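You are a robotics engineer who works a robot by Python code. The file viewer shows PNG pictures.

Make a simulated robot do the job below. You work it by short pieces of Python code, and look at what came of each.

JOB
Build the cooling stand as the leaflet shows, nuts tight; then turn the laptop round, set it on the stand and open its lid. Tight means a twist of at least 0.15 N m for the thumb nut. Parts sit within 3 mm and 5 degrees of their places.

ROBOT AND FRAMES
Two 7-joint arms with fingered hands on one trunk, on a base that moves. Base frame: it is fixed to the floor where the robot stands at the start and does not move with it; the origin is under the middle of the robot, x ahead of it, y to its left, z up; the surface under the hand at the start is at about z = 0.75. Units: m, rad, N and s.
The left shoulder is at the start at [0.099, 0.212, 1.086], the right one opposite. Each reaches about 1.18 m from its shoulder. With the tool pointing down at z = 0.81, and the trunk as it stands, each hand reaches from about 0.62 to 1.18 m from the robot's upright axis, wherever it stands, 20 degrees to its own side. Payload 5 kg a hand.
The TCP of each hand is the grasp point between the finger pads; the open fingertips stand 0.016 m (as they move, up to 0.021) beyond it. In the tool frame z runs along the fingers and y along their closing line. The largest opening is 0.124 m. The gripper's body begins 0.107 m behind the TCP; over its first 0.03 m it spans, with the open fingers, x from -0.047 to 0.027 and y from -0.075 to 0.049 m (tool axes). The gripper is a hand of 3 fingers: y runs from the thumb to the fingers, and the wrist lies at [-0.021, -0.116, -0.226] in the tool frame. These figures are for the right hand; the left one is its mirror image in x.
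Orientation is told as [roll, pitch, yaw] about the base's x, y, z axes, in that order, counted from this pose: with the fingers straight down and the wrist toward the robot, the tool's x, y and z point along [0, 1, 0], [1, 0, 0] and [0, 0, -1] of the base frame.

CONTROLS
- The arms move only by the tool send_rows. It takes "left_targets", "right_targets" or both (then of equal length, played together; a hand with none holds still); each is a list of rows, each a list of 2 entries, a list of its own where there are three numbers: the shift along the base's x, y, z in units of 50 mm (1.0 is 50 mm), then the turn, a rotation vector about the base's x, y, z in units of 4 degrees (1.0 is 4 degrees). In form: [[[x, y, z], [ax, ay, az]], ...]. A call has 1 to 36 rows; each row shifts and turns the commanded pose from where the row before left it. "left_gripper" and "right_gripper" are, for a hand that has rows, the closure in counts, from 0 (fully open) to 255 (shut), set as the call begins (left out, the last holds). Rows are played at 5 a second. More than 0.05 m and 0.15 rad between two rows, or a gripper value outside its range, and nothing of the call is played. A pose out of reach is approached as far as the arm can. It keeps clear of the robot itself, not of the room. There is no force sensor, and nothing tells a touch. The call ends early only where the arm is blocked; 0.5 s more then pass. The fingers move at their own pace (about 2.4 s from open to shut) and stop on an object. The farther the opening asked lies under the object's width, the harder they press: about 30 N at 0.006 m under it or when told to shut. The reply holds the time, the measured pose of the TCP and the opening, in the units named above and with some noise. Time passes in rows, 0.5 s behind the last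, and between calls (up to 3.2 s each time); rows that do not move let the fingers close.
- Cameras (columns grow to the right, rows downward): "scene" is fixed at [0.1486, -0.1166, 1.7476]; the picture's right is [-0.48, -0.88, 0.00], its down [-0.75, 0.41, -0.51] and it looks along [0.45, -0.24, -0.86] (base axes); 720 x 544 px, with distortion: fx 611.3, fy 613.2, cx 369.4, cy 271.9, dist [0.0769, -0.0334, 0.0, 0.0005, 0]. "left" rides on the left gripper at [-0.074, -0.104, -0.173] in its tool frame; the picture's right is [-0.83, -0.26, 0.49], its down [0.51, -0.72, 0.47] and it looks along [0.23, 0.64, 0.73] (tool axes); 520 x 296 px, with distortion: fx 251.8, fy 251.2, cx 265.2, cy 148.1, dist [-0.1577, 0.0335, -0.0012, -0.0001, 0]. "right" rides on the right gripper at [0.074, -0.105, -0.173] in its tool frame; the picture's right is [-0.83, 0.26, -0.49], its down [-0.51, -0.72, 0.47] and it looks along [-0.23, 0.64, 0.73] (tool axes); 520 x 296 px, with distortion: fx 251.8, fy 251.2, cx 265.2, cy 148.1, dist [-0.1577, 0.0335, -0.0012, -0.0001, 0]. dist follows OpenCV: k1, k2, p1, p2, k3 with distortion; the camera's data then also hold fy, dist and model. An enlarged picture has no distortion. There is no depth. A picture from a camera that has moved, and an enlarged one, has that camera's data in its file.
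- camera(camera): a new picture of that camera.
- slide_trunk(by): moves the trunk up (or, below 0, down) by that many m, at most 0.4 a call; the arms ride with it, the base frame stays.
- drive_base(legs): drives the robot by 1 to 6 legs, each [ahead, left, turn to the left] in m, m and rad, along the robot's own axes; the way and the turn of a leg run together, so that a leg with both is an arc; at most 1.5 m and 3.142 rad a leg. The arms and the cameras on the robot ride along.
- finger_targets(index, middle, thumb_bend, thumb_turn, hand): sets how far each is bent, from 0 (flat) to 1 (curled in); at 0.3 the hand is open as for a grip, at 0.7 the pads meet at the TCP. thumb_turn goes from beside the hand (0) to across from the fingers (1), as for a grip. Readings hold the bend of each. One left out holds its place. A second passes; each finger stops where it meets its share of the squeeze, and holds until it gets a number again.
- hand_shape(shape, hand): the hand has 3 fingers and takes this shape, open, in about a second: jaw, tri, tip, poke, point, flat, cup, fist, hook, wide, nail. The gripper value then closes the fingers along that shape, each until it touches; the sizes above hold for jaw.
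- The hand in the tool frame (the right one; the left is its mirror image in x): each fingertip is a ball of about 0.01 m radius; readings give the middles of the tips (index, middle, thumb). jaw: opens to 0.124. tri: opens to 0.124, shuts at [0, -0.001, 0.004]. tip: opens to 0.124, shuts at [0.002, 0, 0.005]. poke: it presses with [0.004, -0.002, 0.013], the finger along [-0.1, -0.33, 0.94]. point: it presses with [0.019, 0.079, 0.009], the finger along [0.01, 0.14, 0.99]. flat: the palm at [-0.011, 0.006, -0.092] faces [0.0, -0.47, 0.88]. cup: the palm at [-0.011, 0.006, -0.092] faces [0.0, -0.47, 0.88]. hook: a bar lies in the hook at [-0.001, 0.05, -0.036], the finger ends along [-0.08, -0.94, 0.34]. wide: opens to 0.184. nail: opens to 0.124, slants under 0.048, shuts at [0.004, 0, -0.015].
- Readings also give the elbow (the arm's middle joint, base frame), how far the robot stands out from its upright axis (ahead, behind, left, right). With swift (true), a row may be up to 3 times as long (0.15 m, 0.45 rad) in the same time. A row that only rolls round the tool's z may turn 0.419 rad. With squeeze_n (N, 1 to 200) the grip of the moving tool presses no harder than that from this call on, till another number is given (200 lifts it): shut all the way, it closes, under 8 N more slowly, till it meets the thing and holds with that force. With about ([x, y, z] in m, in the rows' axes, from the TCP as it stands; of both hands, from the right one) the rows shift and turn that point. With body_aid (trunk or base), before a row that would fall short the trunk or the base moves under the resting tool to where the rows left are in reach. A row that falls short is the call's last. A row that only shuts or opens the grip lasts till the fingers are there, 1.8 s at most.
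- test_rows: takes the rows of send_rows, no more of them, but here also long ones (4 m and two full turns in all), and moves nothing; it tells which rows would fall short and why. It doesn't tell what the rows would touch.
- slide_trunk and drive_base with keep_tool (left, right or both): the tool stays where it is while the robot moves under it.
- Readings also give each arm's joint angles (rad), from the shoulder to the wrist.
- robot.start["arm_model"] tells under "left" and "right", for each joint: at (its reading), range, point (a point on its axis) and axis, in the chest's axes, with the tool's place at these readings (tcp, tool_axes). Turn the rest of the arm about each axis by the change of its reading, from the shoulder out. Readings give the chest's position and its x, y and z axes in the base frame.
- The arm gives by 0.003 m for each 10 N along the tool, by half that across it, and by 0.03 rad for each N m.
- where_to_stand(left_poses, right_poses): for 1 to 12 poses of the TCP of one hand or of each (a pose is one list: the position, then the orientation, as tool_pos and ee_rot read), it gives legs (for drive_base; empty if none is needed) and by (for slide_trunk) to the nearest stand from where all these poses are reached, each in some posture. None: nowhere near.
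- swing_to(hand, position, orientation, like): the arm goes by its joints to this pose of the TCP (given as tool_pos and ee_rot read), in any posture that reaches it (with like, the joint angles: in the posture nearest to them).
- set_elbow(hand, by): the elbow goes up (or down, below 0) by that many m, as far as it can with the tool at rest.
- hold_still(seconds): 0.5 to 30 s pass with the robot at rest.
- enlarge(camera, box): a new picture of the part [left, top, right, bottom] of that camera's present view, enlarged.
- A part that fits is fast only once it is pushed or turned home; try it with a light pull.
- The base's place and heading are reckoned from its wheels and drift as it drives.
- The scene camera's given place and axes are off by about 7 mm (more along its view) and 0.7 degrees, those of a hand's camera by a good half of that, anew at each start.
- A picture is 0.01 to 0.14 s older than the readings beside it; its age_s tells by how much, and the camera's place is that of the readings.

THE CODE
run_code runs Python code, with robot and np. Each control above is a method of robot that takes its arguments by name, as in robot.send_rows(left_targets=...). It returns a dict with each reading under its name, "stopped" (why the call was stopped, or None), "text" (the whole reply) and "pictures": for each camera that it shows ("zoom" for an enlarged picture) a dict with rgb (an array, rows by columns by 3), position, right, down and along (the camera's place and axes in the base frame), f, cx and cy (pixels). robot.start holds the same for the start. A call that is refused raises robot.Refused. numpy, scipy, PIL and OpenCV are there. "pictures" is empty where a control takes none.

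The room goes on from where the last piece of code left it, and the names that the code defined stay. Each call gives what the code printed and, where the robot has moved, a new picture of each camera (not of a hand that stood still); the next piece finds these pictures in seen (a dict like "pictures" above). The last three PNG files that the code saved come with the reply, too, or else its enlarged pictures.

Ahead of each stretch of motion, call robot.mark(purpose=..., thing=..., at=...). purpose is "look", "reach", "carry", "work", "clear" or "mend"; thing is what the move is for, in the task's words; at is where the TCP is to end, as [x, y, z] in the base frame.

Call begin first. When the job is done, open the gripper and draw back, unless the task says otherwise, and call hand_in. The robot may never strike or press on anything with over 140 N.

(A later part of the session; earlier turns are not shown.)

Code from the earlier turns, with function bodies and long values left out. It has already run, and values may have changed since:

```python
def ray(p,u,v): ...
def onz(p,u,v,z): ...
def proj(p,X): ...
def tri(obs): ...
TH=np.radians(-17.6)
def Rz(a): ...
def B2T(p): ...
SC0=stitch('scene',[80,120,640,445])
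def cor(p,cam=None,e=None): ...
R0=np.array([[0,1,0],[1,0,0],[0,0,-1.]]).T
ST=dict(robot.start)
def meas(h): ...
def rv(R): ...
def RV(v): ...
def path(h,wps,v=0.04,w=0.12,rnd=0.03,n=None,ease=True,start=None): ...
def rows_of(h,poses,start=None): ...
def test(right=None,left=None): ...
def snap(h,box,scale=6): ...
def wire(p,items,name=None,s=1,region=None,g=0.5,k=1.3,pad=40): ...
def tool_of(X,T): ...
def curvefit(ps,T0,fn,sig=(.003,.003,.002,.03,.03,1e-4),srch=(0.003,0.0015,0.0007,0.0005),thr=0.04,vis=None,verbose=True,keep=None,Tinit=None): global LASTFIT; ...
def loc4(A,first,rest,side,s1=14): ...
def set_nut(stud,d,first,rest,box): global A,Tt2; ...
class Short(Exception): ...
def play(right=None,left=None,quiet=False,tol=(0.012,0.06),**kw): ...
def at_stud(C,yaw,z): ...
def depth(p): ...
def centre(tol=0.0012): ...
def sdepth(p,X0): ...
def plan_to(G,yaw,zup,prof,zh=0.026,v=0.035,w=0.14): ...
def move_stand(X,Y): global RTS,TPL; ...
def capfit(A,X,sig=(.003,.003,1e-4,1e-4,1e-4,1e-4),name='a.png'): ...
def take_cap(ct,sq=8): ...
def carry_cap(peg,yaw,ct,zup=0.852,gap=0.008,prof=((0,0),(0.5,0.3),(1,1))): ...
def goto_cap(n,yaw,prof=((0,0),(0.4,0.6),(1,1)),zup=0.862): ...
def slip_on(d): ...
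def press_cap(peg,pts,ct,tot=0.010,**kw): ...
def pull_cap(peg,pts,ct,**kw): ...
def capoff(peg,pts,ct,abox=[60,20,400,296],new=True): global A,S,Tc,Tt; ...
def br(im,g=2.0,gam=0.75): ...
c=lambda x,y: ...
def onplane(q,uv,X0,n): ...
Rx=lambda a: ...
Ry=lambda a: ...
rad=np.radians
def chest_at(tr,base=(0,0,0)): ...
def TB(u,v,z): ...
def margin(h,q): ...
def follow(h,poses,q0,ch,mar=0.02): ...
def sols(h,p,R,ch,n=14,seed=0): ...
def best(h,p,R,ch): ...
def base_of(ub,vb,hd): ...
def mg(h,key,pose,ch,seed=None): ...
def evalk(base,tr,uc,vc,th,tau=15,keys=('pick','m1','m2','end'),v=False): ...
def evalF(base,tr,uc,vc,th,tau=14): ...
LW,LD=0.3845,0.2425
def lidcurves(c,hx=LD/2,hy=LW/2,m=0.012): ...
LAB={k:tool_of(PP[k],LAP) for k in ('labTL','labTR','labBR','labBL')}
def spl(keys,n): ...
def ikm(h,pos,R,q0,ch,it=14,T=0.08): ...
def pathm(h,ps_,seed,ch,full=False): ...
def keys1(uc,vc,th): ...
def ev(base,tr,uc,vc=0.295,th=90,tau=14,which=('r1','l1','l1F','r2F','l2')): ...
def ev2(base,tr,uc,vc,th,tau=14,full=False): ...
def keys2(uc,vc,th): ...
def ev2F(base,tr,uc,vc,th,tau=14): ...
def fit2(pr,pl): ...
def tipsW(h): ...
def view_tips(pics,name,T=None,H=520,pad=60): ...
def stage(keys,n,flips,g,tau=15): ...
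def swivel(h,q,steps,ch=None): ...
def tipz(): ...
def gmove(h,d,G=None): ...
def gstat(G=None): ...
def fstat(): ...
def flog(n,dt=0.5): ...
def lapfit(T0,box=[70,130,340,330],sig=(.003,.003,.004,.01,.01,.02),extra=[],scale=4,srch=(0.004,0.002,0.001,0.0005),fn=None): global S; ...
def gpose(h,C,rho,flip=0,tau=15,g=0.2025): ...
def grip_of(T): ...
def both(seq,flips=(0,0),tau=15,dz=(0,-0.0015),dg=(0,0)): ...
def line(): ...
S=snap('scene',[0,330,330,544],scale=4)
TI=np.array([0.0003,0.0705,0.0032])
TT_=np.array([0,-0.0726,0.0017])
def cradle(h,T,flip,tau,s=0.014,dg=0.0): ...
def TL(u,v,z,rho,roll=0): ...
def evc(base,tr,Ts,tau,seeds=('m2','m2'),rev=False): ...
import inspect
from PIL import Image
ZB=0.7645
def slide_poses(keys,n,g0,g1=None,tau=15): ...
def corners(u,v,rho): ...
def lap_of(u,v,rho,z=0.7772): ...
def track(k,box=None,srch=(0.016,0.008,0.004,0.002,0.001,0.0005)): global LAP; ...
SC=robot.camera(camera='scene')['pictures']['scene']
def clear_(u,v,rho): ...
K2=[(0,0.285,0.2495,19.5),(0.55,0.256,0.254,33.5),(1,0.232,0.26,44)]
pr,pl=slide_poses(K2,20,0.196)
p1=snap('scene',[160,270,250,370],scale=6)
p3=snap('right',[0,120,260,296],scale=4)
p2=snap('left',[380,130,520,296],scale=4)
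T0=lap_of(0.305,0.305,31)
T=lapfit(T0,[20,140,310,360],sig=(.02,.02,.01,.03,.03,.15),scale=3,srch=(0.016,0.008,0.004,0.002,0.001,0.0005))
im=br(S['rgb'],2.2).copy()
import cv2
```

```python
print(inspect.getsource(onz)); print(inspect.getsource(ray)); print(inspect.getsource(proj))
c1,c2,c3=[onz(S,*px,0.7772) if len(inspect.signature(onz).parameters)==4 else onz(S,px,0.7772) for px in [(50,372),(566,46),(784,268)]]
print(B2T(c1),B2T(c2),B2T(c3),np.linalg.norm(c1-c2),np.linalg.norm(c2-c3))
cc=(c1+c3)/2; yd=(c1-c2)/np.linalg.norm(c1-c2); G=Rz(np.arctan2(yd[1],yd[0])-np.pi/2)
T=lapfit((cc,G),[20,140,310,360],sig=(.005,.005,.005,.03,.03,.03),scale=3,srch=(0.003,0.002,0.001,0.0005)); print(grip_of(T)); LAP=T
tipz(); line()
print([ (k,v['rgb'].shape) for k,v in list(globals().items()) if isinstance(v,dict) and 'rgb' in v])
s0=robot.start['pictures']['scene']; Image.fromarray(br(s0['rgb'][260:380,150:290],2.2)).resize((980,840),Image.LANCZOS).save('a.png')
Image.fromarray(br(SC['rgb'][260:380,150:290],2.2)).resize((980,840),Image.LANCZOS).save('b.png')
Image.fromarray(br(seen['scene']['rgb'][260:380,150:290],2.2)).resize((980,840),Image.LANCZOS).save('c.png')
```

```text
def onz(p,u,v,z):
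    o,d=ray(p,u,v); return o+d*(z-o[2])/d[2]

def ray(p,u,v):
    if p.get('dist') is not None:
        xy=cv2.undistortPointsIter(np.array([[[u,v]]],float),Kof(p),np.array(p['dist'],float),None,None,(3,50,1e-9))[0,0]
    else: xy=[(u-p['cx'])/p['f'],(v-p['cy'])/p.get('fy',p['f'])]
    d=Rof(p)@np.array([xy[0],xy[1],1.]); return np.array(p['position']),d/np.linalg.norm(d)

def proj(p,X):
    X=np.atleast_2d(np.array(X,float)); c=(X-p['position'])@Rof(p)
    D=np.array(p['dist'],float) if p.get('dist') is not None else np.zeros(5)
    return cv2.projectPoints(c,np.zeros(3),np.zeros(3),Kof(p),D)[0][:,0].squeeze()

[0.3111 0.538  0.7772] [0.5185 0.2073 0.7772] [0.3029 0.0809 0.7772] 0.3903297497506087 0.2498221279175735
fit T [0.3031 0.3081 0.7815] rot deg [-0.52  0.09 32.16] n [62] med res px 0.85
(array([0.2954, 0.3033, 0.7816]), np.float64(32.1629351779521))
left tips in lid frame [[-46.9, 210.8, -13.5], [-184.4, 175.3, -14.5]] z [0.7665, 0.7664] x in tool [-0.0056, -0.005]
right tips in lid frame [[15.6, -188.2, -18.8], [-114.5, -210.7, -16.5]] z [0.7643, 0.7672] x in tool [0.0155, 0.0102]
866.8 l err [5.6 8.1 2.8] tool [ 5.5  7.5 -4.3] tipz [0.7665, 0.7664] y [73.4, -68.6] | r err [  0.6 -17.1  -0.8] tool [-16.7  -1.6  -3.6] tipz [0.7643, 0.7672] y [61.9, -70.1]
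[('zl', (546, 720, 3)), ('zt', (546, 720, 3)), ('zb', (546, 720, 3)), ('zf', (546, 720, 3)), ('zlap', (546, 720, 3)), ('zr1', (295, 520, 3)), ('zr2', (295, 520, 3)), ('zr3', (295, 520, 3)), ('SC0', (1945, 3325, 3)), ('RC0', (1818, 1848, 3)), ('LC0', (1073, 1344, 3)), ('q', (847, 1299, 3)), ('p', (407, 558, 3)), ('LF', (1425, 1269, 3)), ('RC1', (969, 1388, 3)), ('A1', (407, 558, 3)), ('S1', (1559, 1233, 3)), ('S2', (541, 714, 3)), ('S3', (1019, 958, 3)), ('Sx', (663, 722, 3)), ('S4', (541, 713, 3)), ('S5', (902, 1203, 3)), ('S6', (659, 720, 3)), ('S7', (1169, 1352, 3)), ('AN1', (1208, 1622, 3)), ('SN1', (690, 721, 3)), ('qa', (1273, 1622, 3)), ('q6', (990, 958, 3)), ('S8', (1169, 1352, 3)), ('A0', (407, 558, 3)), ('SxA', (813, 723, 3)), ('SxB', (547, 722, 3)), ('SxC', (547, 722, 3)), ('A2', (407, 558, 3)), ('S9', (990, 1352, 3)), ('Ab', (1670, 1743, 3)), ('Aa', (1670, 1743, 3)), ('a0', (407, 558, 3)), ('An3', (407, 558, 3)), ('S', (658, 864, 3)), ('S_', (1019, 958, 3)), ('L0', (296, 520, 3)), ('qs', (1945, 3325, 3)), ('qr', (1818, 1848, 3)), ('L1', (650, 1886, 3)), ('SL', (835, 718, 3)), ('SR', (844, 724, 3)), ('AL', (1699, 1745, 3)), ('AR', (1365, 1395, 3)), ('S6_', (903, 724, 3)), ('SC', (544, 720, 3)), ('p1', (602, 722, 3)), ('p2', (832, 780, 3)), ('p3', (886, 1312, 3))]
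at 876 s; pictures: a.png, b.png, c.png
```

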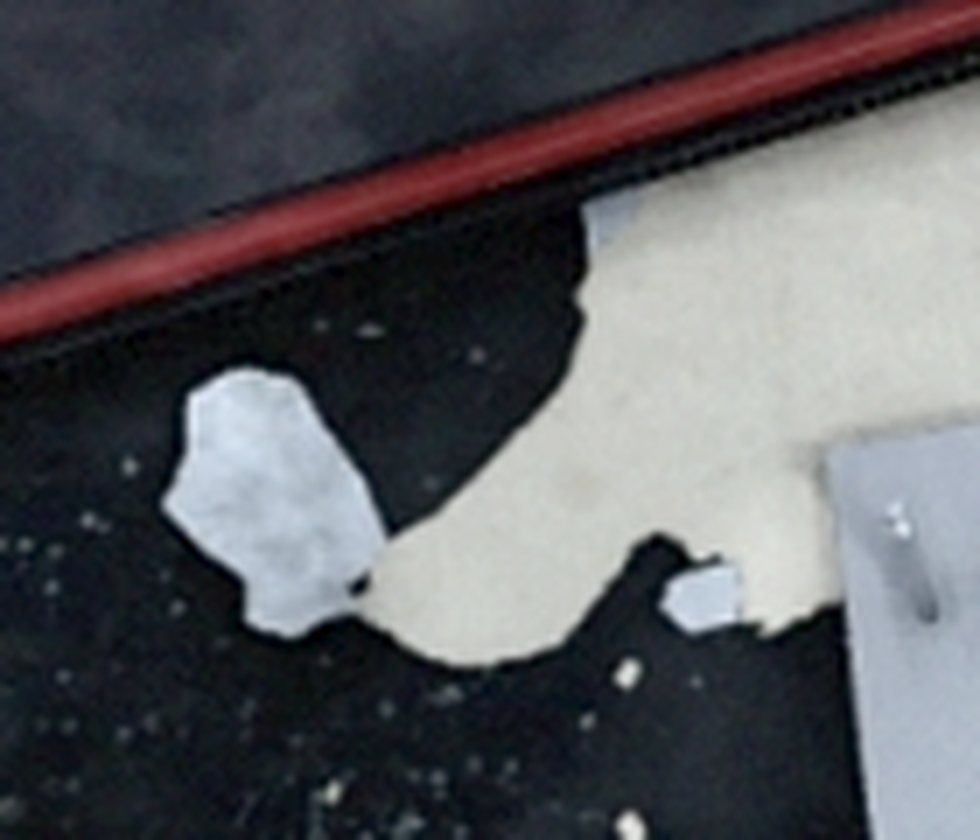

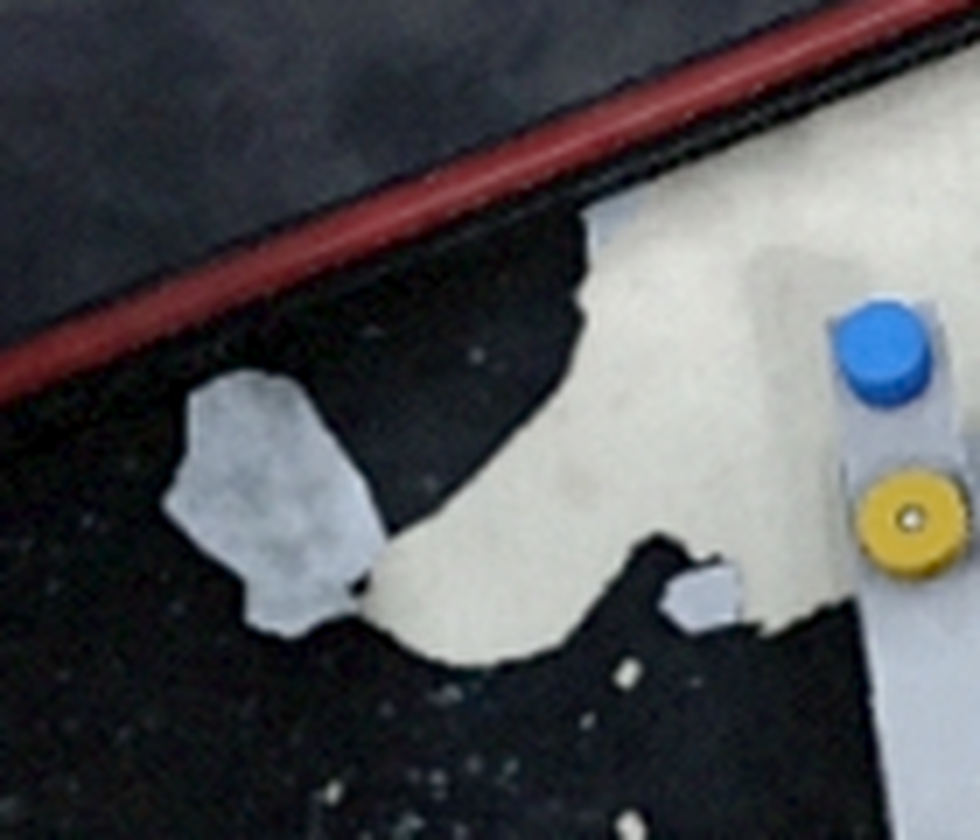

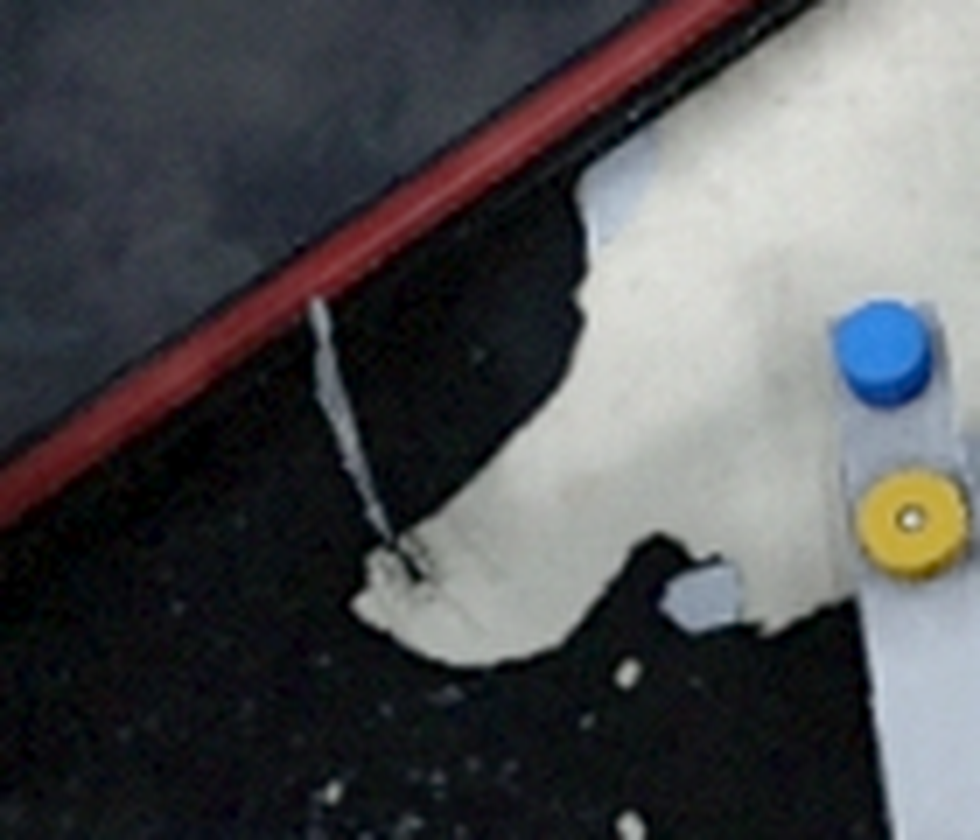

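```python
SA=snap('scene',[20,140,320,370],scale=4); Image.fromarray(br(SA['rgb'],2.2)).save('a.png')
RA=snap('right',[0,0,400,296],scale=3); Image.fromarray(br(RA['rgb'],3)).save('b.png')
LA=snap('left',[180,0,520,296],scale=3); Image.fromarray(br(LA['rgb'],3)).save('c.png')
print(LAB, SA['rgb'].shape,RA['rgb'].shape,LA['rgb'].shape)
```

```text
{'labTL': array([0.0855, 0.162 , 0.0003]), 'labTR': array([0.0838, 0.0986, 0.0003]), 'labBR': array([0.0533, 0.0997, 0.0003]), 'labBL': array([0.0543, 0.1629, 0.0003])} (918, 1185, 3) (1091, 1452, 3) (1088, 1232, 3)
at 882 s; pictures: a.png, b.png, c.png
```

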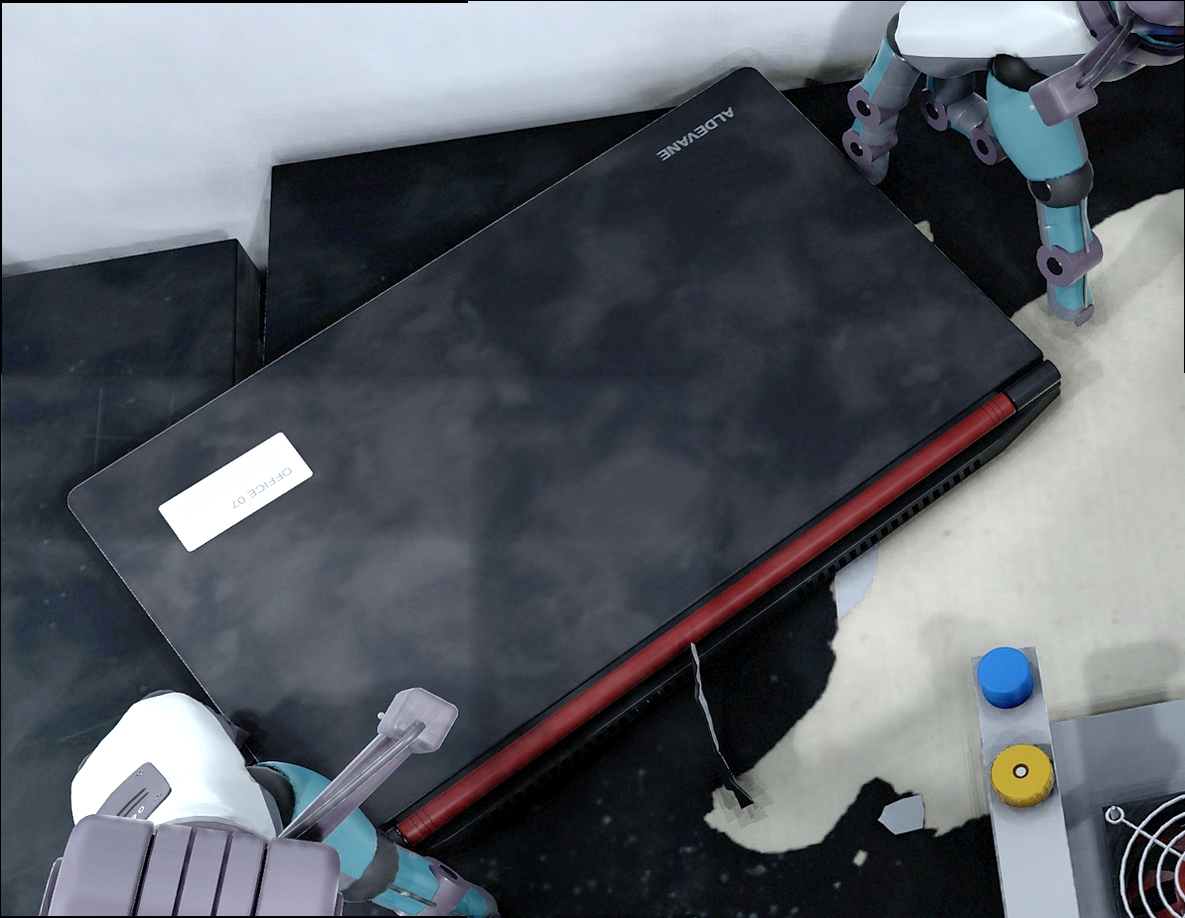

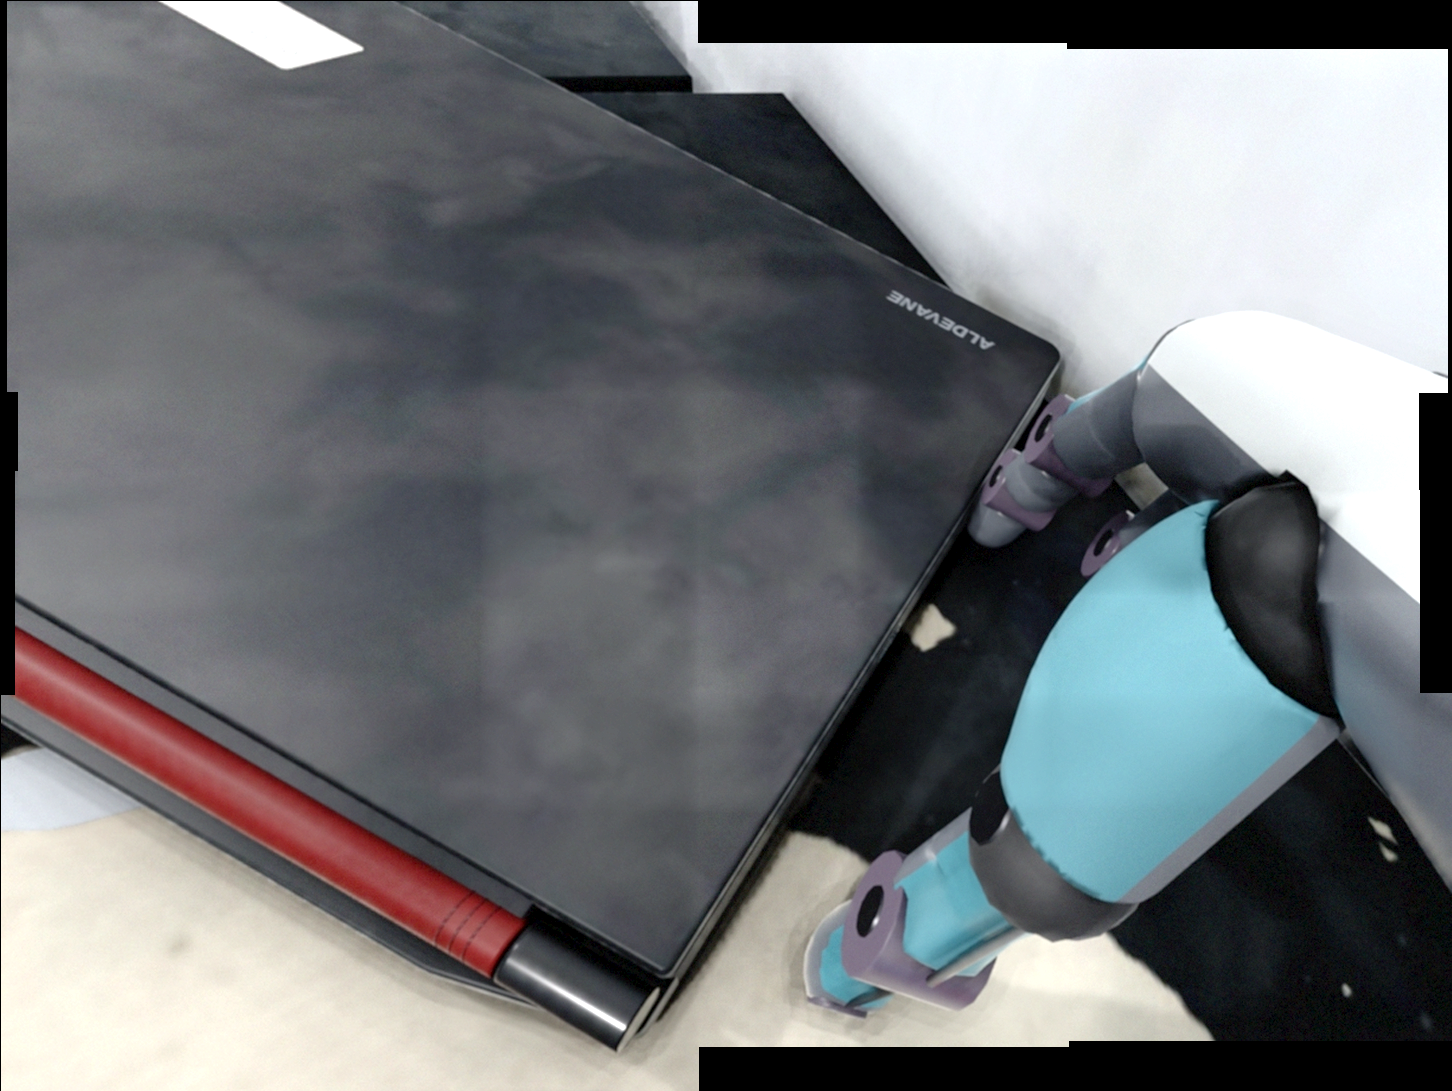

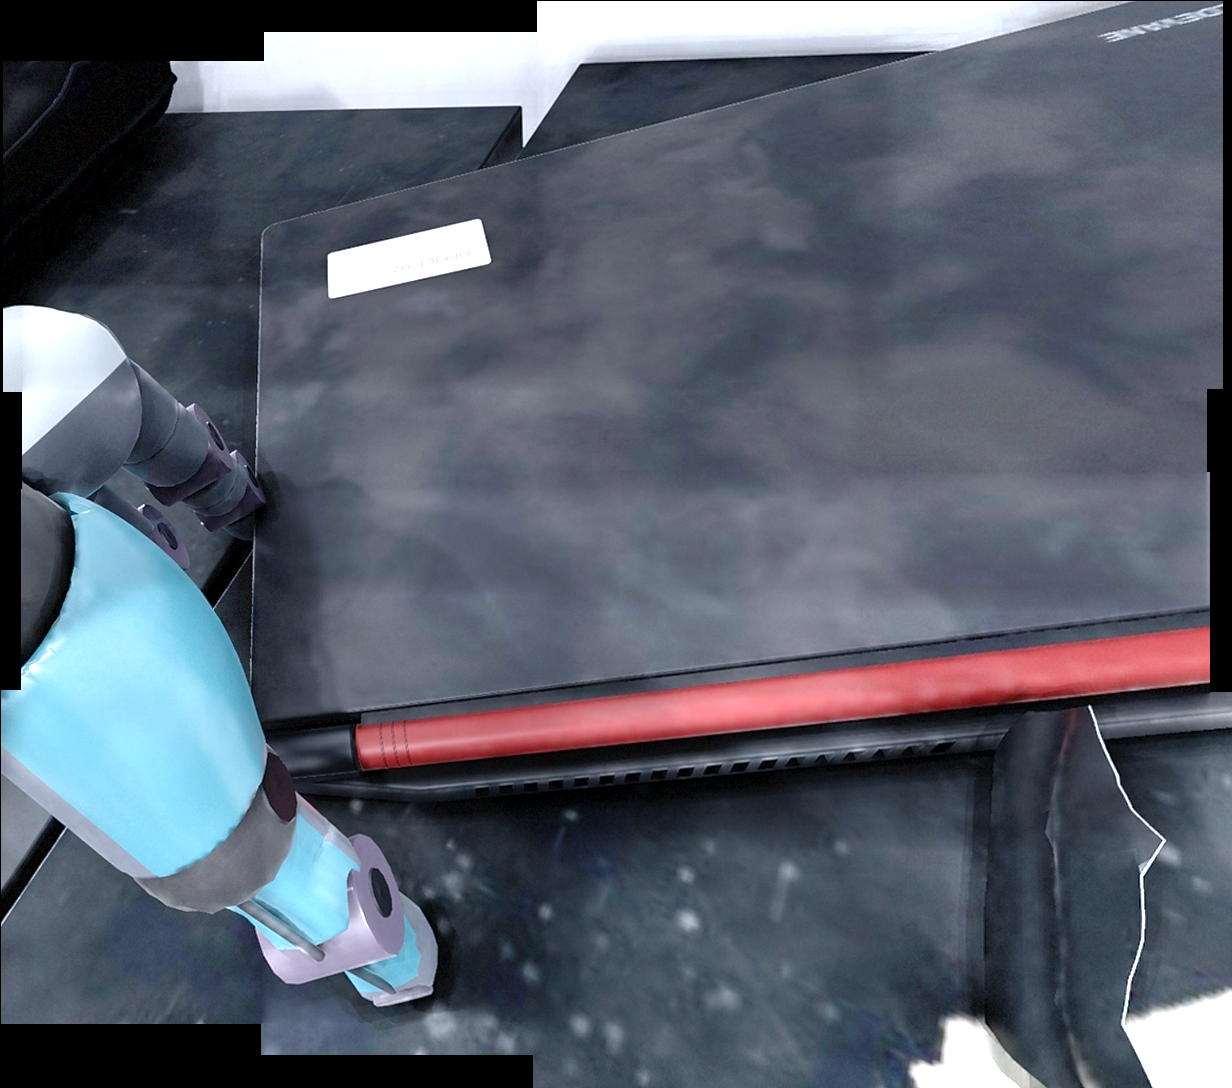

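```python
from scipy.optimize import least_squares
obs=[(SA,LAB['labTL'],(157.5,508)),(SA,LAB['labTR'],(282,431)),(SA,LAB['labBR'],(315,474)),(SA,LAB['labBL'],(190,553)),
     (LA,LAB['labTL'],(327,254)),(LA,LAB['labTR'],(482,218)),(LA,LAB['labBR'],(492,263)),(LA,LAB['labBL'],(328,299)),
     (RA,LAB['labBR'],(285,70)),(RA,LAB['labTR'],(366,48)),
     (SA,(LD/2,LW/2,0),(64,495)),(SA,(LD/2,-LW/2,0),(749,62)),(SA,(-LD/2,-LW/2,0),(1043,356)),
     (RA,(LD/2,-LW/2,0),(1066,350)),(RA,(-LD/2,-LW/2,0),(670,978)),(LA,(LD/2,LW/2,0),(262,226))]
def pnp(obs,T0):
    def res(x):
        R=RV(x[3:])@T0[1]; return np.concatenate([(proj(p,T0[0]+x[:3]+R@np.array(X))-np.array(px))*np.linalg.norm(T0[0]-p['position'])/p['f']*1000 for p,X,px in obs])
    s=least_squares(res,np.zeros(6),x_scale=0.01); print(res(s.x).reshape(-1,2).round(1).tolist()); return (T0[0]+s.x[:3],RV(s.x[3:])@T0[1])
T=pnp(obs,LAP); print(grip_of(T),np.degrees(rv(Rz(TH+rad(grip_of(T)[1])).T@T[1])))
T2=curvefit([SA],T,lidcurves,sig=(.005,.005,.005,.03,.03,.03),thr=0.02,srch=(0.003,0.002,0.001,0.0005)); print(grip_of(T2),np.degrees(rv(Rz(TH+rad(grip_of(T2)[1])).T@T2[1])))
for a,b in ((1,1),(1,-1),(-1,-1),(-1,1)): print(a,b,B2T(T[0]+T[1]@[a*LD/2,b*LW/2,0]).round(4),B2T(T2[0]+T2[1]@[a*LD/2,b*LW/2,0]).round(4))
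LAP=T; tipz()
```

```text
[[1.2, 11.2], [1.0, 11.6], [-1.1, 10.9], [-0.7, 10.7], [4.2, -6.6], [3.3, -8.1], [2.7, -10.2], [3.3, -8.2], [7.9, -5.8], [8.0, -2.9], [1.2, 12.7], [3.3, 12.0], [-2.2, 6.2], [10.8, -5.7], [0.4, -2.5], [4.5, -4.2]]
(array([0.283 , 0.3052, 0.7865]), np.float64(30.202403321346328)) [-1.7283  2.3826  0.0359]
fit T [0.2859 0.3109 0.7906] rot deg [-1.29  3.03 31.11] n [109] med res px 0.55
(array([0.2782, 0.3062, 0.7911]), np.float64(31.107325114370724)) [-0.4204  3.2268  0.0118]
1 1 [0.2986 0.5366 0.7753] [0.2901 0.538  0.7824]
1 -1 [0.4923 0.2047 0.7869] [0.4889 0.2089 0.7852]
-1 -1 [0.2829 0.0828 0.797 ] [0.2816 0.0838 0.7989]
-1 1 [0.0892 0.4148 0.7854] [0.0828 0.4129 0.7961]
left tips in lid frame [[-43.5, 201.9, -15.3], [-179.5, 161.9, -22.4]] z [0.7665, 0.7664] x in tool [-0.0056, -0.005]
right tips in lid frame [[32.7, -194.6, -26.4], [-96.7, -221.5, -29.7]] z [0.7643, 0.7672] x in tool [0.0155, 0.0102]
at 882 s; pictures: none, as the robot has not moved
```

```python
print(ST['text'])
for nm,o in (('table',[(SA,272,166),(RA,783,93),(LA,581,64)]),('cab',[(SA,236,239),(RA,692,77),(LA,521,106)])):
    X,e=tri(o); print(nm,B2T(X).round(4),e,[B2T(onz(p,u,v,0.751)).round(4) for p,u,v in o])
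for p in (SA,SC,s0,RA,LA): print(np.round(p['position'],4),np.round(p['along'],4),p['f'],p['cx'],p['cy'])
for h,p in (('right',RA),('left',LA)): print(h,tool_of(np.array(p['position']),meas(h)))
```

```text
time_s: 866.8
left_tool_pos: [0.7219, 0.0817, 0.768]
left_ee_rot: [-0.26, 0.004, 0.511]
left_grip_width: 0.1181
left_shape: tip
left_bend: [0.29, 0.93, 0.34, 0.97]
left_fingertips: [[-0.0056, 0.0734, 0.0027], [0.0134, -0.0039, -0.0573], [-0.005, -0.0686, 0.0033]]
left_joint angles: [0.578, 0.267, -0.55, 1.686, -0.072, -1.304, 1.18]
left_elbow: [0.209, 0.3197, 0.9092]
right_tool_pos: [0.8988, -0.2963, 0.7662]
right_ee_rot: [0.251, 0.006, 0.381]
right_grip_width: 0.1073
right_shape: nail
right_bend: [0.35, 0.93, 0.35, 0.94]
right_fingertips: [[0.0155, 0.0619, 0.0056], [-0.0128, -0.0032, -0.0568], [0.0102, -0.0701, 0.002]]
right_joint angles: [1.25, 0.538, -1.11, 0.716, 1.662, -0.763, -0.457]
right_elbow: [0.3984, -0.4301, 1.1223]
left joints allow a turn about the tool's z of: [4.189, -1.92]
right joints allow a turn about the tool's z of: [1.92, -0.175]
trunk travel left (down, up): [-0.525, 0.038]
robot x, y, heading: [0.002, -0.0035, -0.004]
stands out: [0.968, 0.26, 0.407, 0.538]
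chest position: [0.0159, -0.0004, 1.3476]
chest axes: [[0.9652, 0.0002, -0.2617], [-0.0001, 1.0, 0.0003], [0.2617, -0.0002, 0.9652]]
table [0.5016 0.4615 0.7487] [0.0143, 0.0096, 0.0056] [array([0.5183, 0.4611, 0.751 ]), array([0.487 , 0.4523, 0.751 ]), array([0.4832, 0.4568, 0.751 ])]
cab [0.4561 0.4772 0.7496] [0.0139, 0.0087, 0.0058] [array([0.4729, 0.4773, 0.751 ]), array([0.4443, 0.4689, 0.751 ]), array([0.441 , 0.4737, 0.751 ])]
[ 0.1486 -0.1166  1.7476] [ 0.4519 -0.2449 -0.8578] 2445.2 1376.9704422694226 524.0212594253107
[ 0.1486 -0.1166  1.7476] [ 0.4519 -0.2449 -0.8578] 611.3 369.4 271.9
[ 0.1486 -0.1166  1.7476] [ 0.4519 -0.2449 -0.8578] 611.3 369.4 271.9
[ 0.7921 -0.3088  0.9524] [ 0.6073  0.1975 -0.7694] 755.4000000000001 979.5015510786238 543.3929175475688
[0.642  0.0058 0.954 ] [ 0.5396  0.348  -0.7666] 755.4000000000001 289.2972924187726 541.2333916695835
right [ 0.0732 -0.1048 -0.1728]
left [-0.0739 -0.1076 -0.1724]
at 882 s; pictures: none, as the robot has not moved
```

```python
SAc,RAc,LAc=cor(SA),cor(RA),cor(LA)
m={id(SA):SAc,id(RA):RAc,id(LA):LAc}
obs2=[(m[id(p)],X,px) for p,X,px in obs]
T=pnp(obs2,LAP); print(grip_of(T),np.degrees(rv(Rz(TH+rad(grip_of(T)[1])).T@T[1])))
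T2=curvefit([SA],T,lidcurves,sig=(.005,.005,.005,.03,.03,.03),thr=0.02,srch=(0.003,0.002,0.001,0.0005)); print(grip_of(T2),np.degrees(rv(Rz(TH+rad(grip_of(T2)[1])).T@T2[1])))
for a,b in ((1,1),(1,-1),(-1,-1),(-1,1)): print(a,b,B2T(T[0]+T[1]@[a*LD/2,b*LW/2,0]).round(4),B2T(T2[0]+T2[1]@[a*LD/2,b*LW/2,0]).round(4))
LAP=T2; tipz()
for nm,o in (('table',[(SAc,272,166),(RAc,783,93),(LAc,581,64)]),('cab',[(SAc,236,239),(RAc,692,77),(LAc,521,106)]),('scrap tip',[(SAc,693,644),(LAc,1090,706)]),('scrap peak',[(SAc,699,690),(LAc,1165,840)])):
    X,e=tri(o); print(nm,B2T(X).round(4),e)
```

```text
[[0.6, -0.5], [0.6, -0.3], [-0.1, -0.3], [0.4, -0.3], [-0.6, -0.1], [-1.3, -0.1], [-1.3, -0.4], [-0.7, 0.1], [0.6, 0.7], [-0.1, 1.2], [-1.4, 0.3], [0.4, -0.8], [0.9, -1.0], [-0.0, 0.4], [0.0, 0.7], [-1.5, -0.1]]
(array([0.2782, 0.3062, 0.7748]), np.float64(31.55045351316753)) [ 0.1233 -0.6753  0.0007]
fit T [0.2847 0.3113 0.7778] rot deg [ 0.03 -0.28 31.43] n [272] med res px 0.24
(array([0.277 , 0.3066, 0.7778]), np.float64(31.4346783298164)) [-0.047  -0.2698 -0.0001]
1 1 [0.2886 0.5382 0.7767] [0.2879 0.5386 0.7782]
1 -1 [0.4898 0.2105 0.7759] [0.4884 0.2105 0.7785]
-1 -1 [0.2831 0.0837 0.7731] [0.2815 0.084  0.7774]
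-1 1 [0.0819 0.4113 0.7739] [0.081  0.4121 0.7771]
left tips in lid frame [[-35.7, 197.8, -10.9], [-172.7, 160.5, -10.5]] z [0.7665, 0.7664] x in tool [-0.0056, -0.005]
right tips in lid frame [[31.9, -200.4, -13.9], [-98.0, -224.6, -10.3]] z [0.7643, 0.7672] x in tool [0.0155, 0.0102]
table [0.491  0.4602 0.7481] [0.0008, 0.0006, 0.0012]
cab [0.447  0.4767 0.7483] [0.0006, 0.0005, 0.0008]
scrap tip [0.151  0.2536 0.7878] [0.0008, 0.0008]
scrap peak [0.1216 0.2492 0.8009] [0.0015, 0.0015]
at 882 s; pictures: none, as the robot has not moved
```

```python
print(SC0.get('cam'),SC0['f'])
C0s=cor(SC0,'scene'); px=proj(C0s,TB(0.122,0.277,0.752)); print(px)
x0,y0=int(px[0])-170,int(px[1])-170
Image.fromarray(br(SC0['rgb'][y0:y0+340,x0:x0+340],2.2)).resize((1020,1020),Image.LANCZOS).save('a.png'); print(x0,y0)
LB=snap('left',[430,170,520,296],scale=6); Image.fromarray(br(LB['rgb'],4)).save('b.png')
```

```text
scene 3667.7999999999997
[ 643.6412 1239.4377]
473 1069
at 884 s; pictures: a.png, b.png
```

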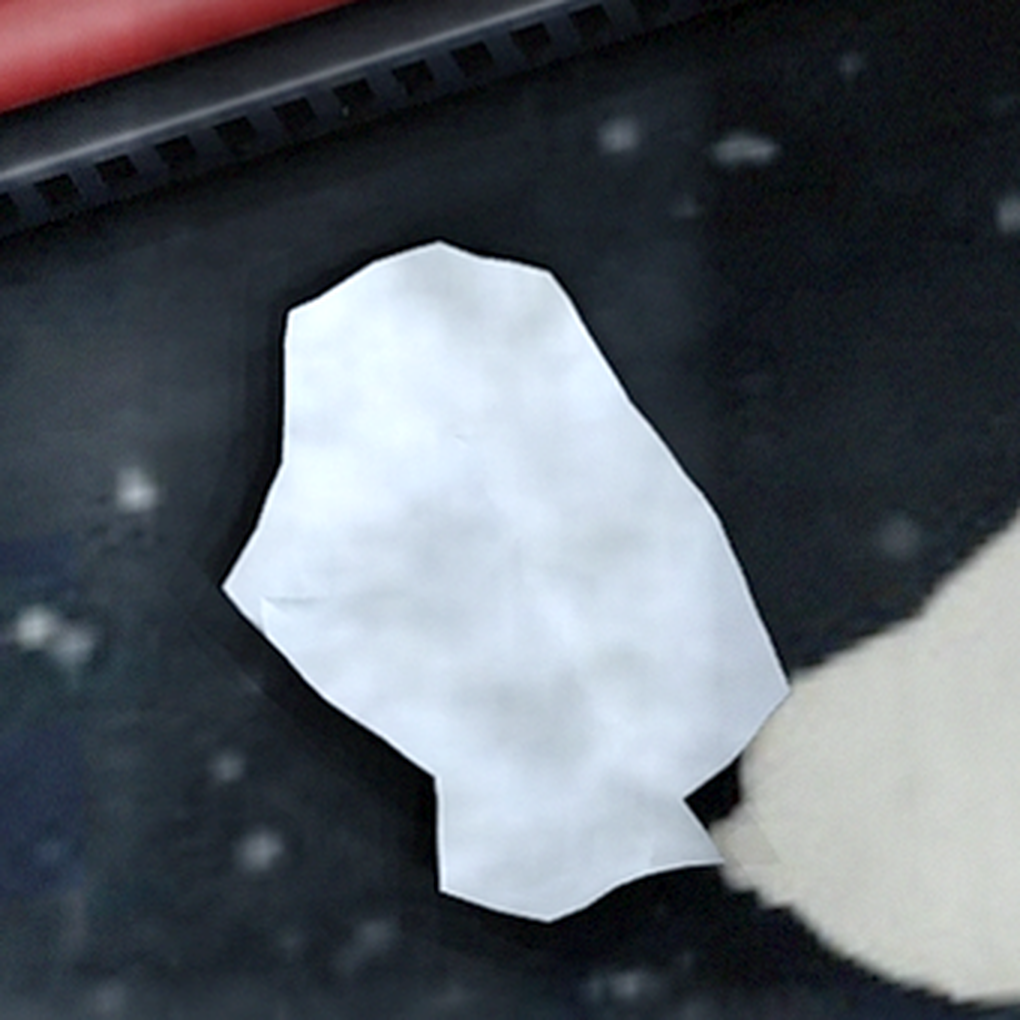

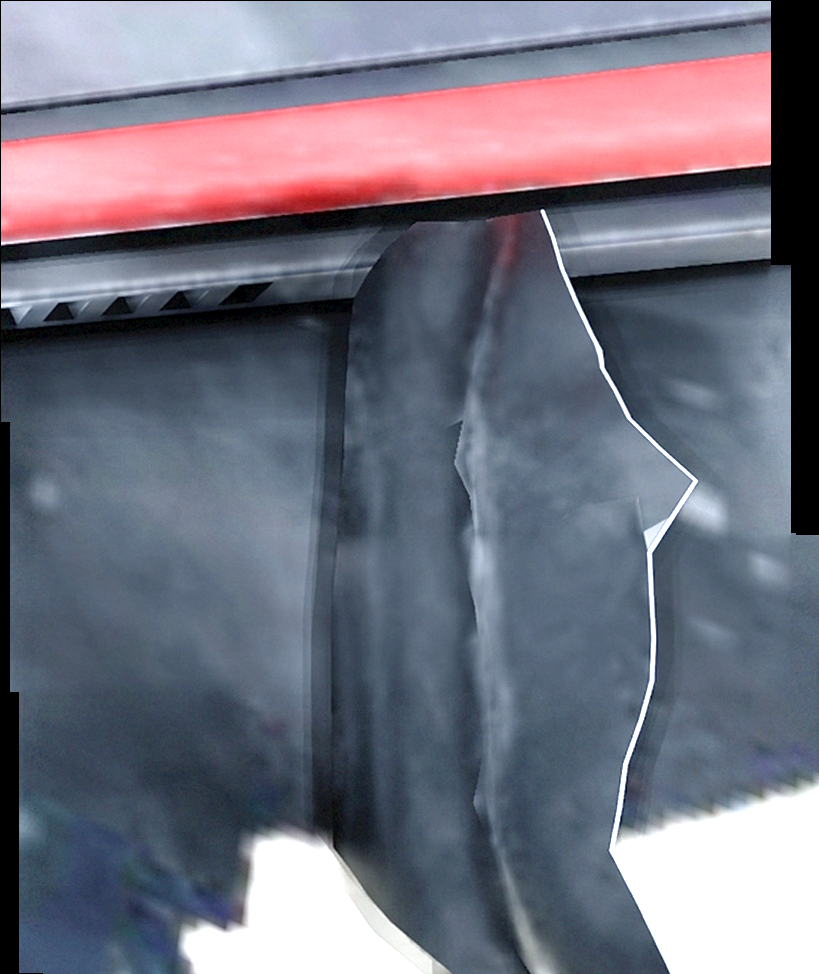

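```python
fl0=[(550,272),(630,398),(718,515),(790,688),(685,798),(722,862),(550,920),(441,889),(436,777),(325,698),(223,586),(283,462),(288,312),(440,241)]
FL0=np.array([B2T(onz(C0s,x0+(a+0.5)/3-0.5,y0+(b+0.5)/3-0.5,0.7515)) for a,b in fl0]); print(FL0[:,:2].round(4).tolist())
LBc=cor(LB)
print([B2T(onz(LBc,*px,0.7505)).round(4).tolist() for px in ((352,300),(343,470),(333,690),(332,845))])
p1c=cor(p1); k=722/810; k2=602/900
for nm,a,b in (('tip',(249,285),(543,210)),('peak',(262,370),(697,480)),('peak2',(258,410),(697,480)),('notch',(293,525),(611,850))):
    X,e=tri([(p1c,a[0]*k,a[1]*k2),(LBc,*b)]); print(nm,B2T(X).round(4),e)
print([B2T(onz(p1c,a*k,b*k2,0.7505)).round(4).tolist() for a,b in ((352,642),(333,657),(302,603))])
```

```text
[[0.1482, 0.2723], [0.1327, 0.2651], [0.1181, 0.2572], [0.098, 0.2512], [0.0882, 0.2619], [0.0807, 0.2587], [0.0778, 0.2755], [0.083, 0.2858], [0.095, 0.2858], [0.1056, 0.2961], [0.1196, 0.3056], [0.1321, 0.2993], [0.1487, 0.2983], [0.1538, 0.283]]
[[0.1576, 0.2549, 0.7505], [0.1372, 0.2539, 0.7505], [0.1138, 0.2525, 0.7505], [0.0992, 0.2512, 0.7505]]
tip [0.1512 0.2538 0.788 ] [0.0006, 0.0006]
peak [0.1241 0.2486 0.8003] [0.0004, 0.0004]
peak2 [0.1191 0.25   0.8018] [0.0033, 0.0033]
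notch [0.0986 0.2459 0.7842] [0.0002, 0.0002]
[[0.0871, 0.2392, 0.7505], [0.0848, 0.2443, 0.7505], [0.0979, 0.2516, 0.7505]]
at 884 s; pictures: none, as the robot has not moved
```

```python
def tpose(h,k,Pi,Pt,tau=15,z=ZB,tips=None,zt=None):
    """hand pose with the index tip at Pi and the thumb tip towards Pt (laptop frame at k=(u,v,rho))"""
    s=1 if h=='right' else -1; G=Rz(TH+rad(k[2])); d=np.array(Pi,float)-Pt; yaw=np.arctan2(d[1],d[0])
    R=G@Rz(yaw)@Rx(s*rad(tau))@R0
    I,T=tips if tips is not None else (TI*[s,1,1],TT_*[s,1,1])
    a=R@(I-T); L=np.linalg.norm(a); a/=L; b=G@np.array([np.cos(yaw),np.sin(yaw),0 if zt is None else (z-zt)/L]); b/=np.linalg.norm(b)
    R=RV(np.cross(a,b))@R
    return TB(k[0],k[1],z)+G@[Pi[0],Pi[1],0]-R@I,R
c,r=grip_of(LAP); k0=(c[0],c[1],r); print(k0)
LI,LT=(0.1415,0.166),(0.004,0.206)
RI,RT_=(0.055,-0.2015),(-0.088,-0.2015)
KP=[(0,*k0),(0.2,0.225,0.295,46),(0.45,0.17,0.295,60),(1,0.06,0.304,80)]
def pull(K,xr):
    return [tpose('right',k,(x,-0.2005),(x-0.143,-0.2015),z=0.7650) for k,x in zip(K,xr)],[tpose('left',k,LI,LT,tau=10,z=0.7645) for k in K]
K=spl(KP,24); xr=np.interp(K[:,0],[0.17,0.277],[0.09,0.055])
for k in K[::3]: print(k.round(3),clear_(*k))
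# approach
lA=tpose('left',k0,(-0.03,0.215),(-0.168,0.18),tau=15,z=0.772)
lB=tpose('left',k0,(0.02,0.215),(-0.122,0.205),tau=13,z=0.80)
lC=tpose('left',k0,(0.155,0.172),(0.018,0.213),tau=10,z=0.80)
lD=tpose('left',k0,(0.150,0.170),(0.0125,0.210),tau=10,z=0.7645)
rA=tpose('right',k0,(0.04,-0.217),(-0.10,-0.228),z=0.7665)
rD=tpose('right',k0,(0.055,-0.213),(-0.088,-0.213),z=0.765)
pr,pl=pull(K,xr)
print(test([rA,rA,rD,rD]+pr,[lA,lB,lC,lD]+pl))
```

```text
(np.float64(0.27700572290189496), np.float64(0.30659843254139807), np.float64(31.4346783298164))
[ 0.274  0.306 32.296] {'wall': 2, 'tray': 68, 'plate': 105, 'flv': np.float64(0.53)}
[ 0.26   0.301 36.391] {'wall': 10, 'tray': 63, 'plate': 94, 'flv': np.float64(0.526)}
[ 0.231  0.295 44.467] {'wall': 30, 'tray': 60, 'plate': 72, 'flv': np.float64(0.515)}
[ 0.19   0.295 55.349] {'wall': 67, 'tray': 71, 'plate': 48, 'flv': np.float64(0.502)}
[ 0.144  0.296 65.405] {'wall': 115, 'tray': 90, 'plate': 29, 'flv': np.float64(0.484)}
[ 0.104  0.298 73.189] {'wall': 163, 'tray': 111, 'plate': 22, 'flv': np.float64(0.468)}
[ 0.078  0.302 77.601] {'wall': 196, 'tray': 125, 'plate': 22, 'flv': np.float64(0.459)}
[ 0.064  0.303 79.441] {'wall': 212, 'tray': 132, 'plate': 23, 'flv': np.float64(0.456)}
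every row is in reach
left fingertips at the last pose, as now bent (base frame): [[0.576, 0.189, 0.767], [0.504, 0.154, 0.822], [0.481, 0.088, 0.765]]
right fingertips at the last pose, as now bent (base frame): [[0.857, -0.024, 0.766], [0.862, -0.104, 0.819], [0.798, -0.144, 0.768]]
at 886 s; pictures: scene, left
```

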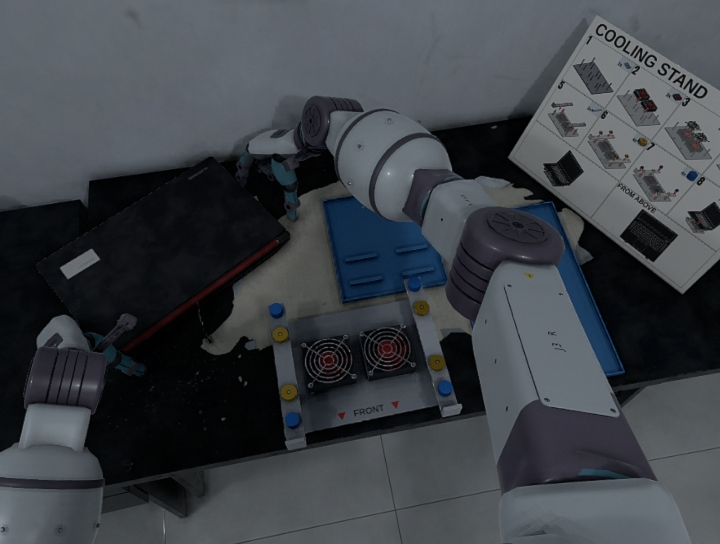

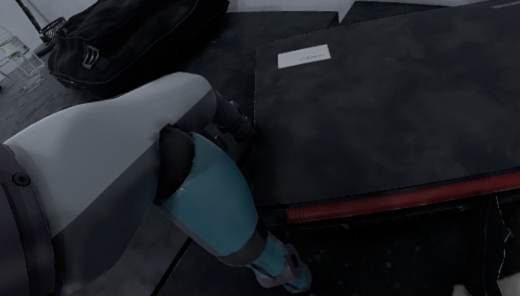

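```python
pl=path('left',[lA,lB,lC,lD],v=0.024,w=0.07,rnd=0.015); pr=path('right',[rA,rD],v=0.008,w=0.04,rnd=0.005)
pr,pl=fit2(pr,pl); print(len(pl),test(pr,pl)[:50])
robot.mark(purpose='mend',thing='laptop',at=[float(x) for x in pl[-1][0]])
play(pr,pl,quiet=True,right_gripper=0,left_gripper=0)
fstat(); track(k0,srch=(0.004,0.002,0.001,0.0005)); line(); tipz()
Image.fromarray(br(S['rgb'],2.2)).save('a.png')
```

```text
13 every row is in reach
left fingertips at the last 
t 891.5 [('left', [0.31, 0.93, 0.34, 0.97], 0.1113, [[-0.0006, 0.0711, 0.0024], [-0.001, -0.0719, 0.002]]), ('right', [0.34, 0.93, 0.35, 0.95], 0.1067, [[0.014, 0.0655, 0.0046], [0.0102, -0.0701, 0.002]])]
fit T [0.2846 0.3114 0.7782] rot deg [ 0.07 -0.22 31.56] n [274] med res px 0.24
laptop [0.2769 0.3067 0.7781] 31.56 asked (np.float64(0.27700572290189496), np.float64(0.30659843254139807), np.float64(31.4346783298164))
891.5 l err [-0.2 -0.   1.4] tool [-0.3 -0.1 -1.4] tipz [0.767, 0.7656] y [71.1, -71.9] | r err [-1.8  0.  -0.1] tool [-0.  -1.8  0.1] tipz [0.7668, 0.7675] y [65.5, -70.1]
left tips in lid frame [[141.6, 168.8, -11.8], [4.4, 209.1, -12.7]] z [0.767, 0.7656] x in tool [-0.0006, -0.001]
right tips in lid frame [[39.0, -200.3, -11.5], [-96.6, -202.3, -10.3]] z [0.7668, 0.7675] x in tool [0.014, 0.0102]
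at 892 s; pictures: scene, right, left, a.png
```

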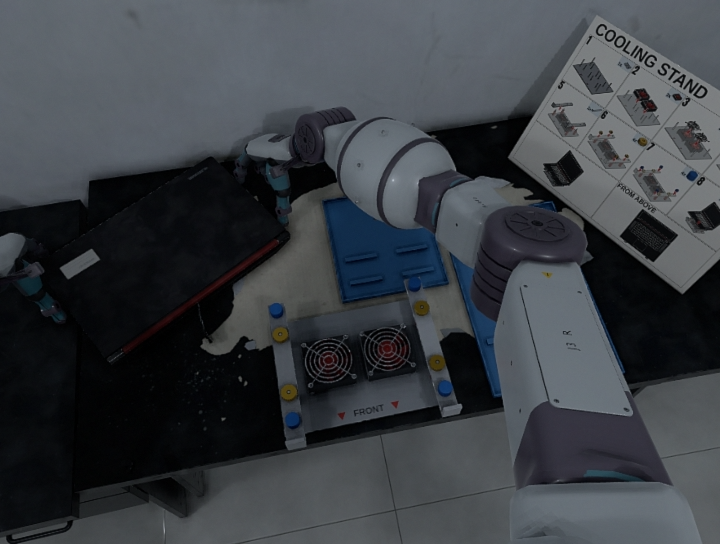

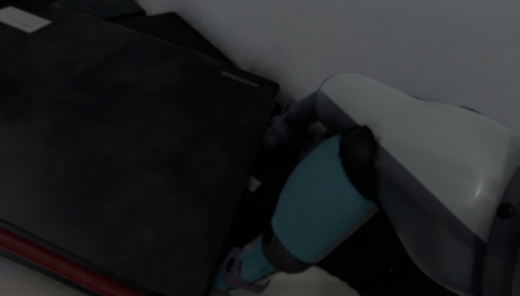

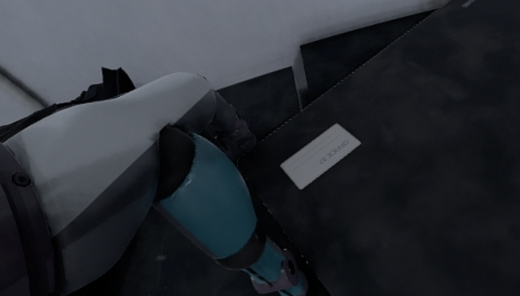

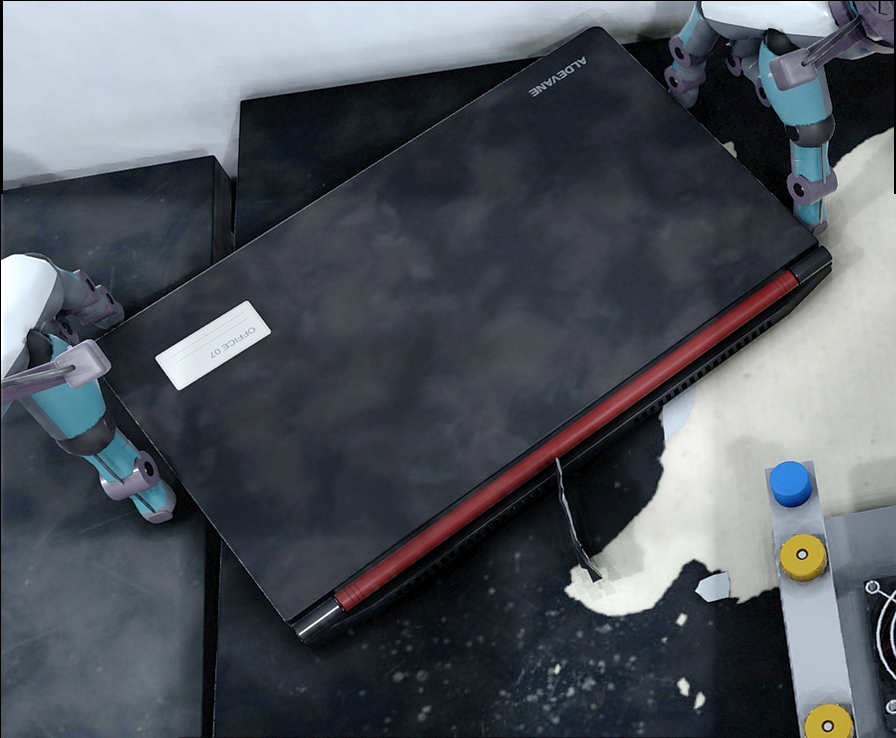

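```python
def cur_tips(h): return tuple(np.array(ST[h+'_fingertips'][k]) for k in (0,2))
def pull(K,xr,yr=-0.198,li=LI,lt=LT):
    tr=cur_tips('right')
    return [tpose('right',k,(x,yr),(x-0.143,yr-0.002),z=0.7655,tips=tr) for k,x in zip(K,xr)],[tpose('left',k,li,lt,tau=10,z=0.7635) for k in K]
K=spl([(0,*k0),(1,0.231,0.2955,44.5)],14); f=np.minimum(1,(np.arange(14)+1)/3)
xr=np.interp(K[:,0],[0.17,0.277],[0.09,0.048])
pr,pl0=pull(K,xr)
pl=[tpose('left',k,(0.150-a*0.0115,0.170-a*0.002),(0.0125-a*0.0115,0.210-a*0.003),tau=10,z=0.7635) for k,a in zip(K,f)]
print(test(pr,pl)[:50]); print(np.array(rows_of('right',pr))[:2].round(2))
robot.mark(purpose='work',thing='laptop',at=[float(x) for x in pl[-1][0]])
play(pr,pl,quiet=True,tol=(0.022,0.12))
fstat(); track(tuple(K[-1]),srch=(0.02,0.01,0.004,0.002,0.001,0.0005)); line(); tipz(); gstat()
Image.fromarray(br(S['rgb'],2.2)).save('a.png')
```

```text
every row is in reach
left fingertips at the last 
[[[-0.05  0.04 -0.04]
  [ 0.01 -0.02 -0.13]]

 [[ 0.01  0.01  0.  ]
  [ 0.    0.    0.1 ]]]
t 897.2 [('left', [0.32, 0.93, 0.34, 0.97], 0.112, [[-0.0014, 0.0658, 0.0049], [0.0003, -0.0721, 0.002]]), ('right', [0.35, 0.93, 0.37, 1.0], 0.1052, [[0.014, 0.0634, 0.0062], [0.0065, -0.0692, 0.001]])]
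fit T [0.2427 0.3026 0.7793] rot deg [-0.21 -0.09 46.36] n [275] med res px 0.24
laptop [0.2364 0.2961 0.7793] 46.36 asked (np.float64(0.231), np.float64(0.2955), np.float64(44.5))
897.2 l err [4.8 1.3 5.8] tool [ 1.6  4.4 -6.1] tipz [0.7688, 0.7678] y [65.8, -72.1] | r err [-5.3 -4.6 -0.9] tool [-4.9 -5.  -0.4] tipz [0.7627, 0.7649] y [63.4, -69.2]
left tips in lid frame [[130.9, 169.0, -9.8], [-0.5, 211.1, -10.7]] z [0.7688, 0.7678] x in tool [-0.0014, 0.0003]
right tips in lid frame [[39.2, -200.9, -17.3], [-93.7, -202.0, -15.2]] z [0.7627, 0.7649] x in tool [0.014, 0.0065]
left err mm [4.8 1.3 5.8] mrad [ -3.3 -15.8  10.9] tips [[-0.0014, 0.0658, 0.0049], [0.0003, -0.0721, 0.002]]
right err mm [-5.3 -4.6 -0.9] mrad [-3.7  4.5 -6.6] tips [[0.014, 0.0634, 0.0062], [0.0065, -0.0692, 0.001]]
t 897.2 tip spans [0.37, 0.413]
at 897 s; pictures: scene, right, left, a.png
```

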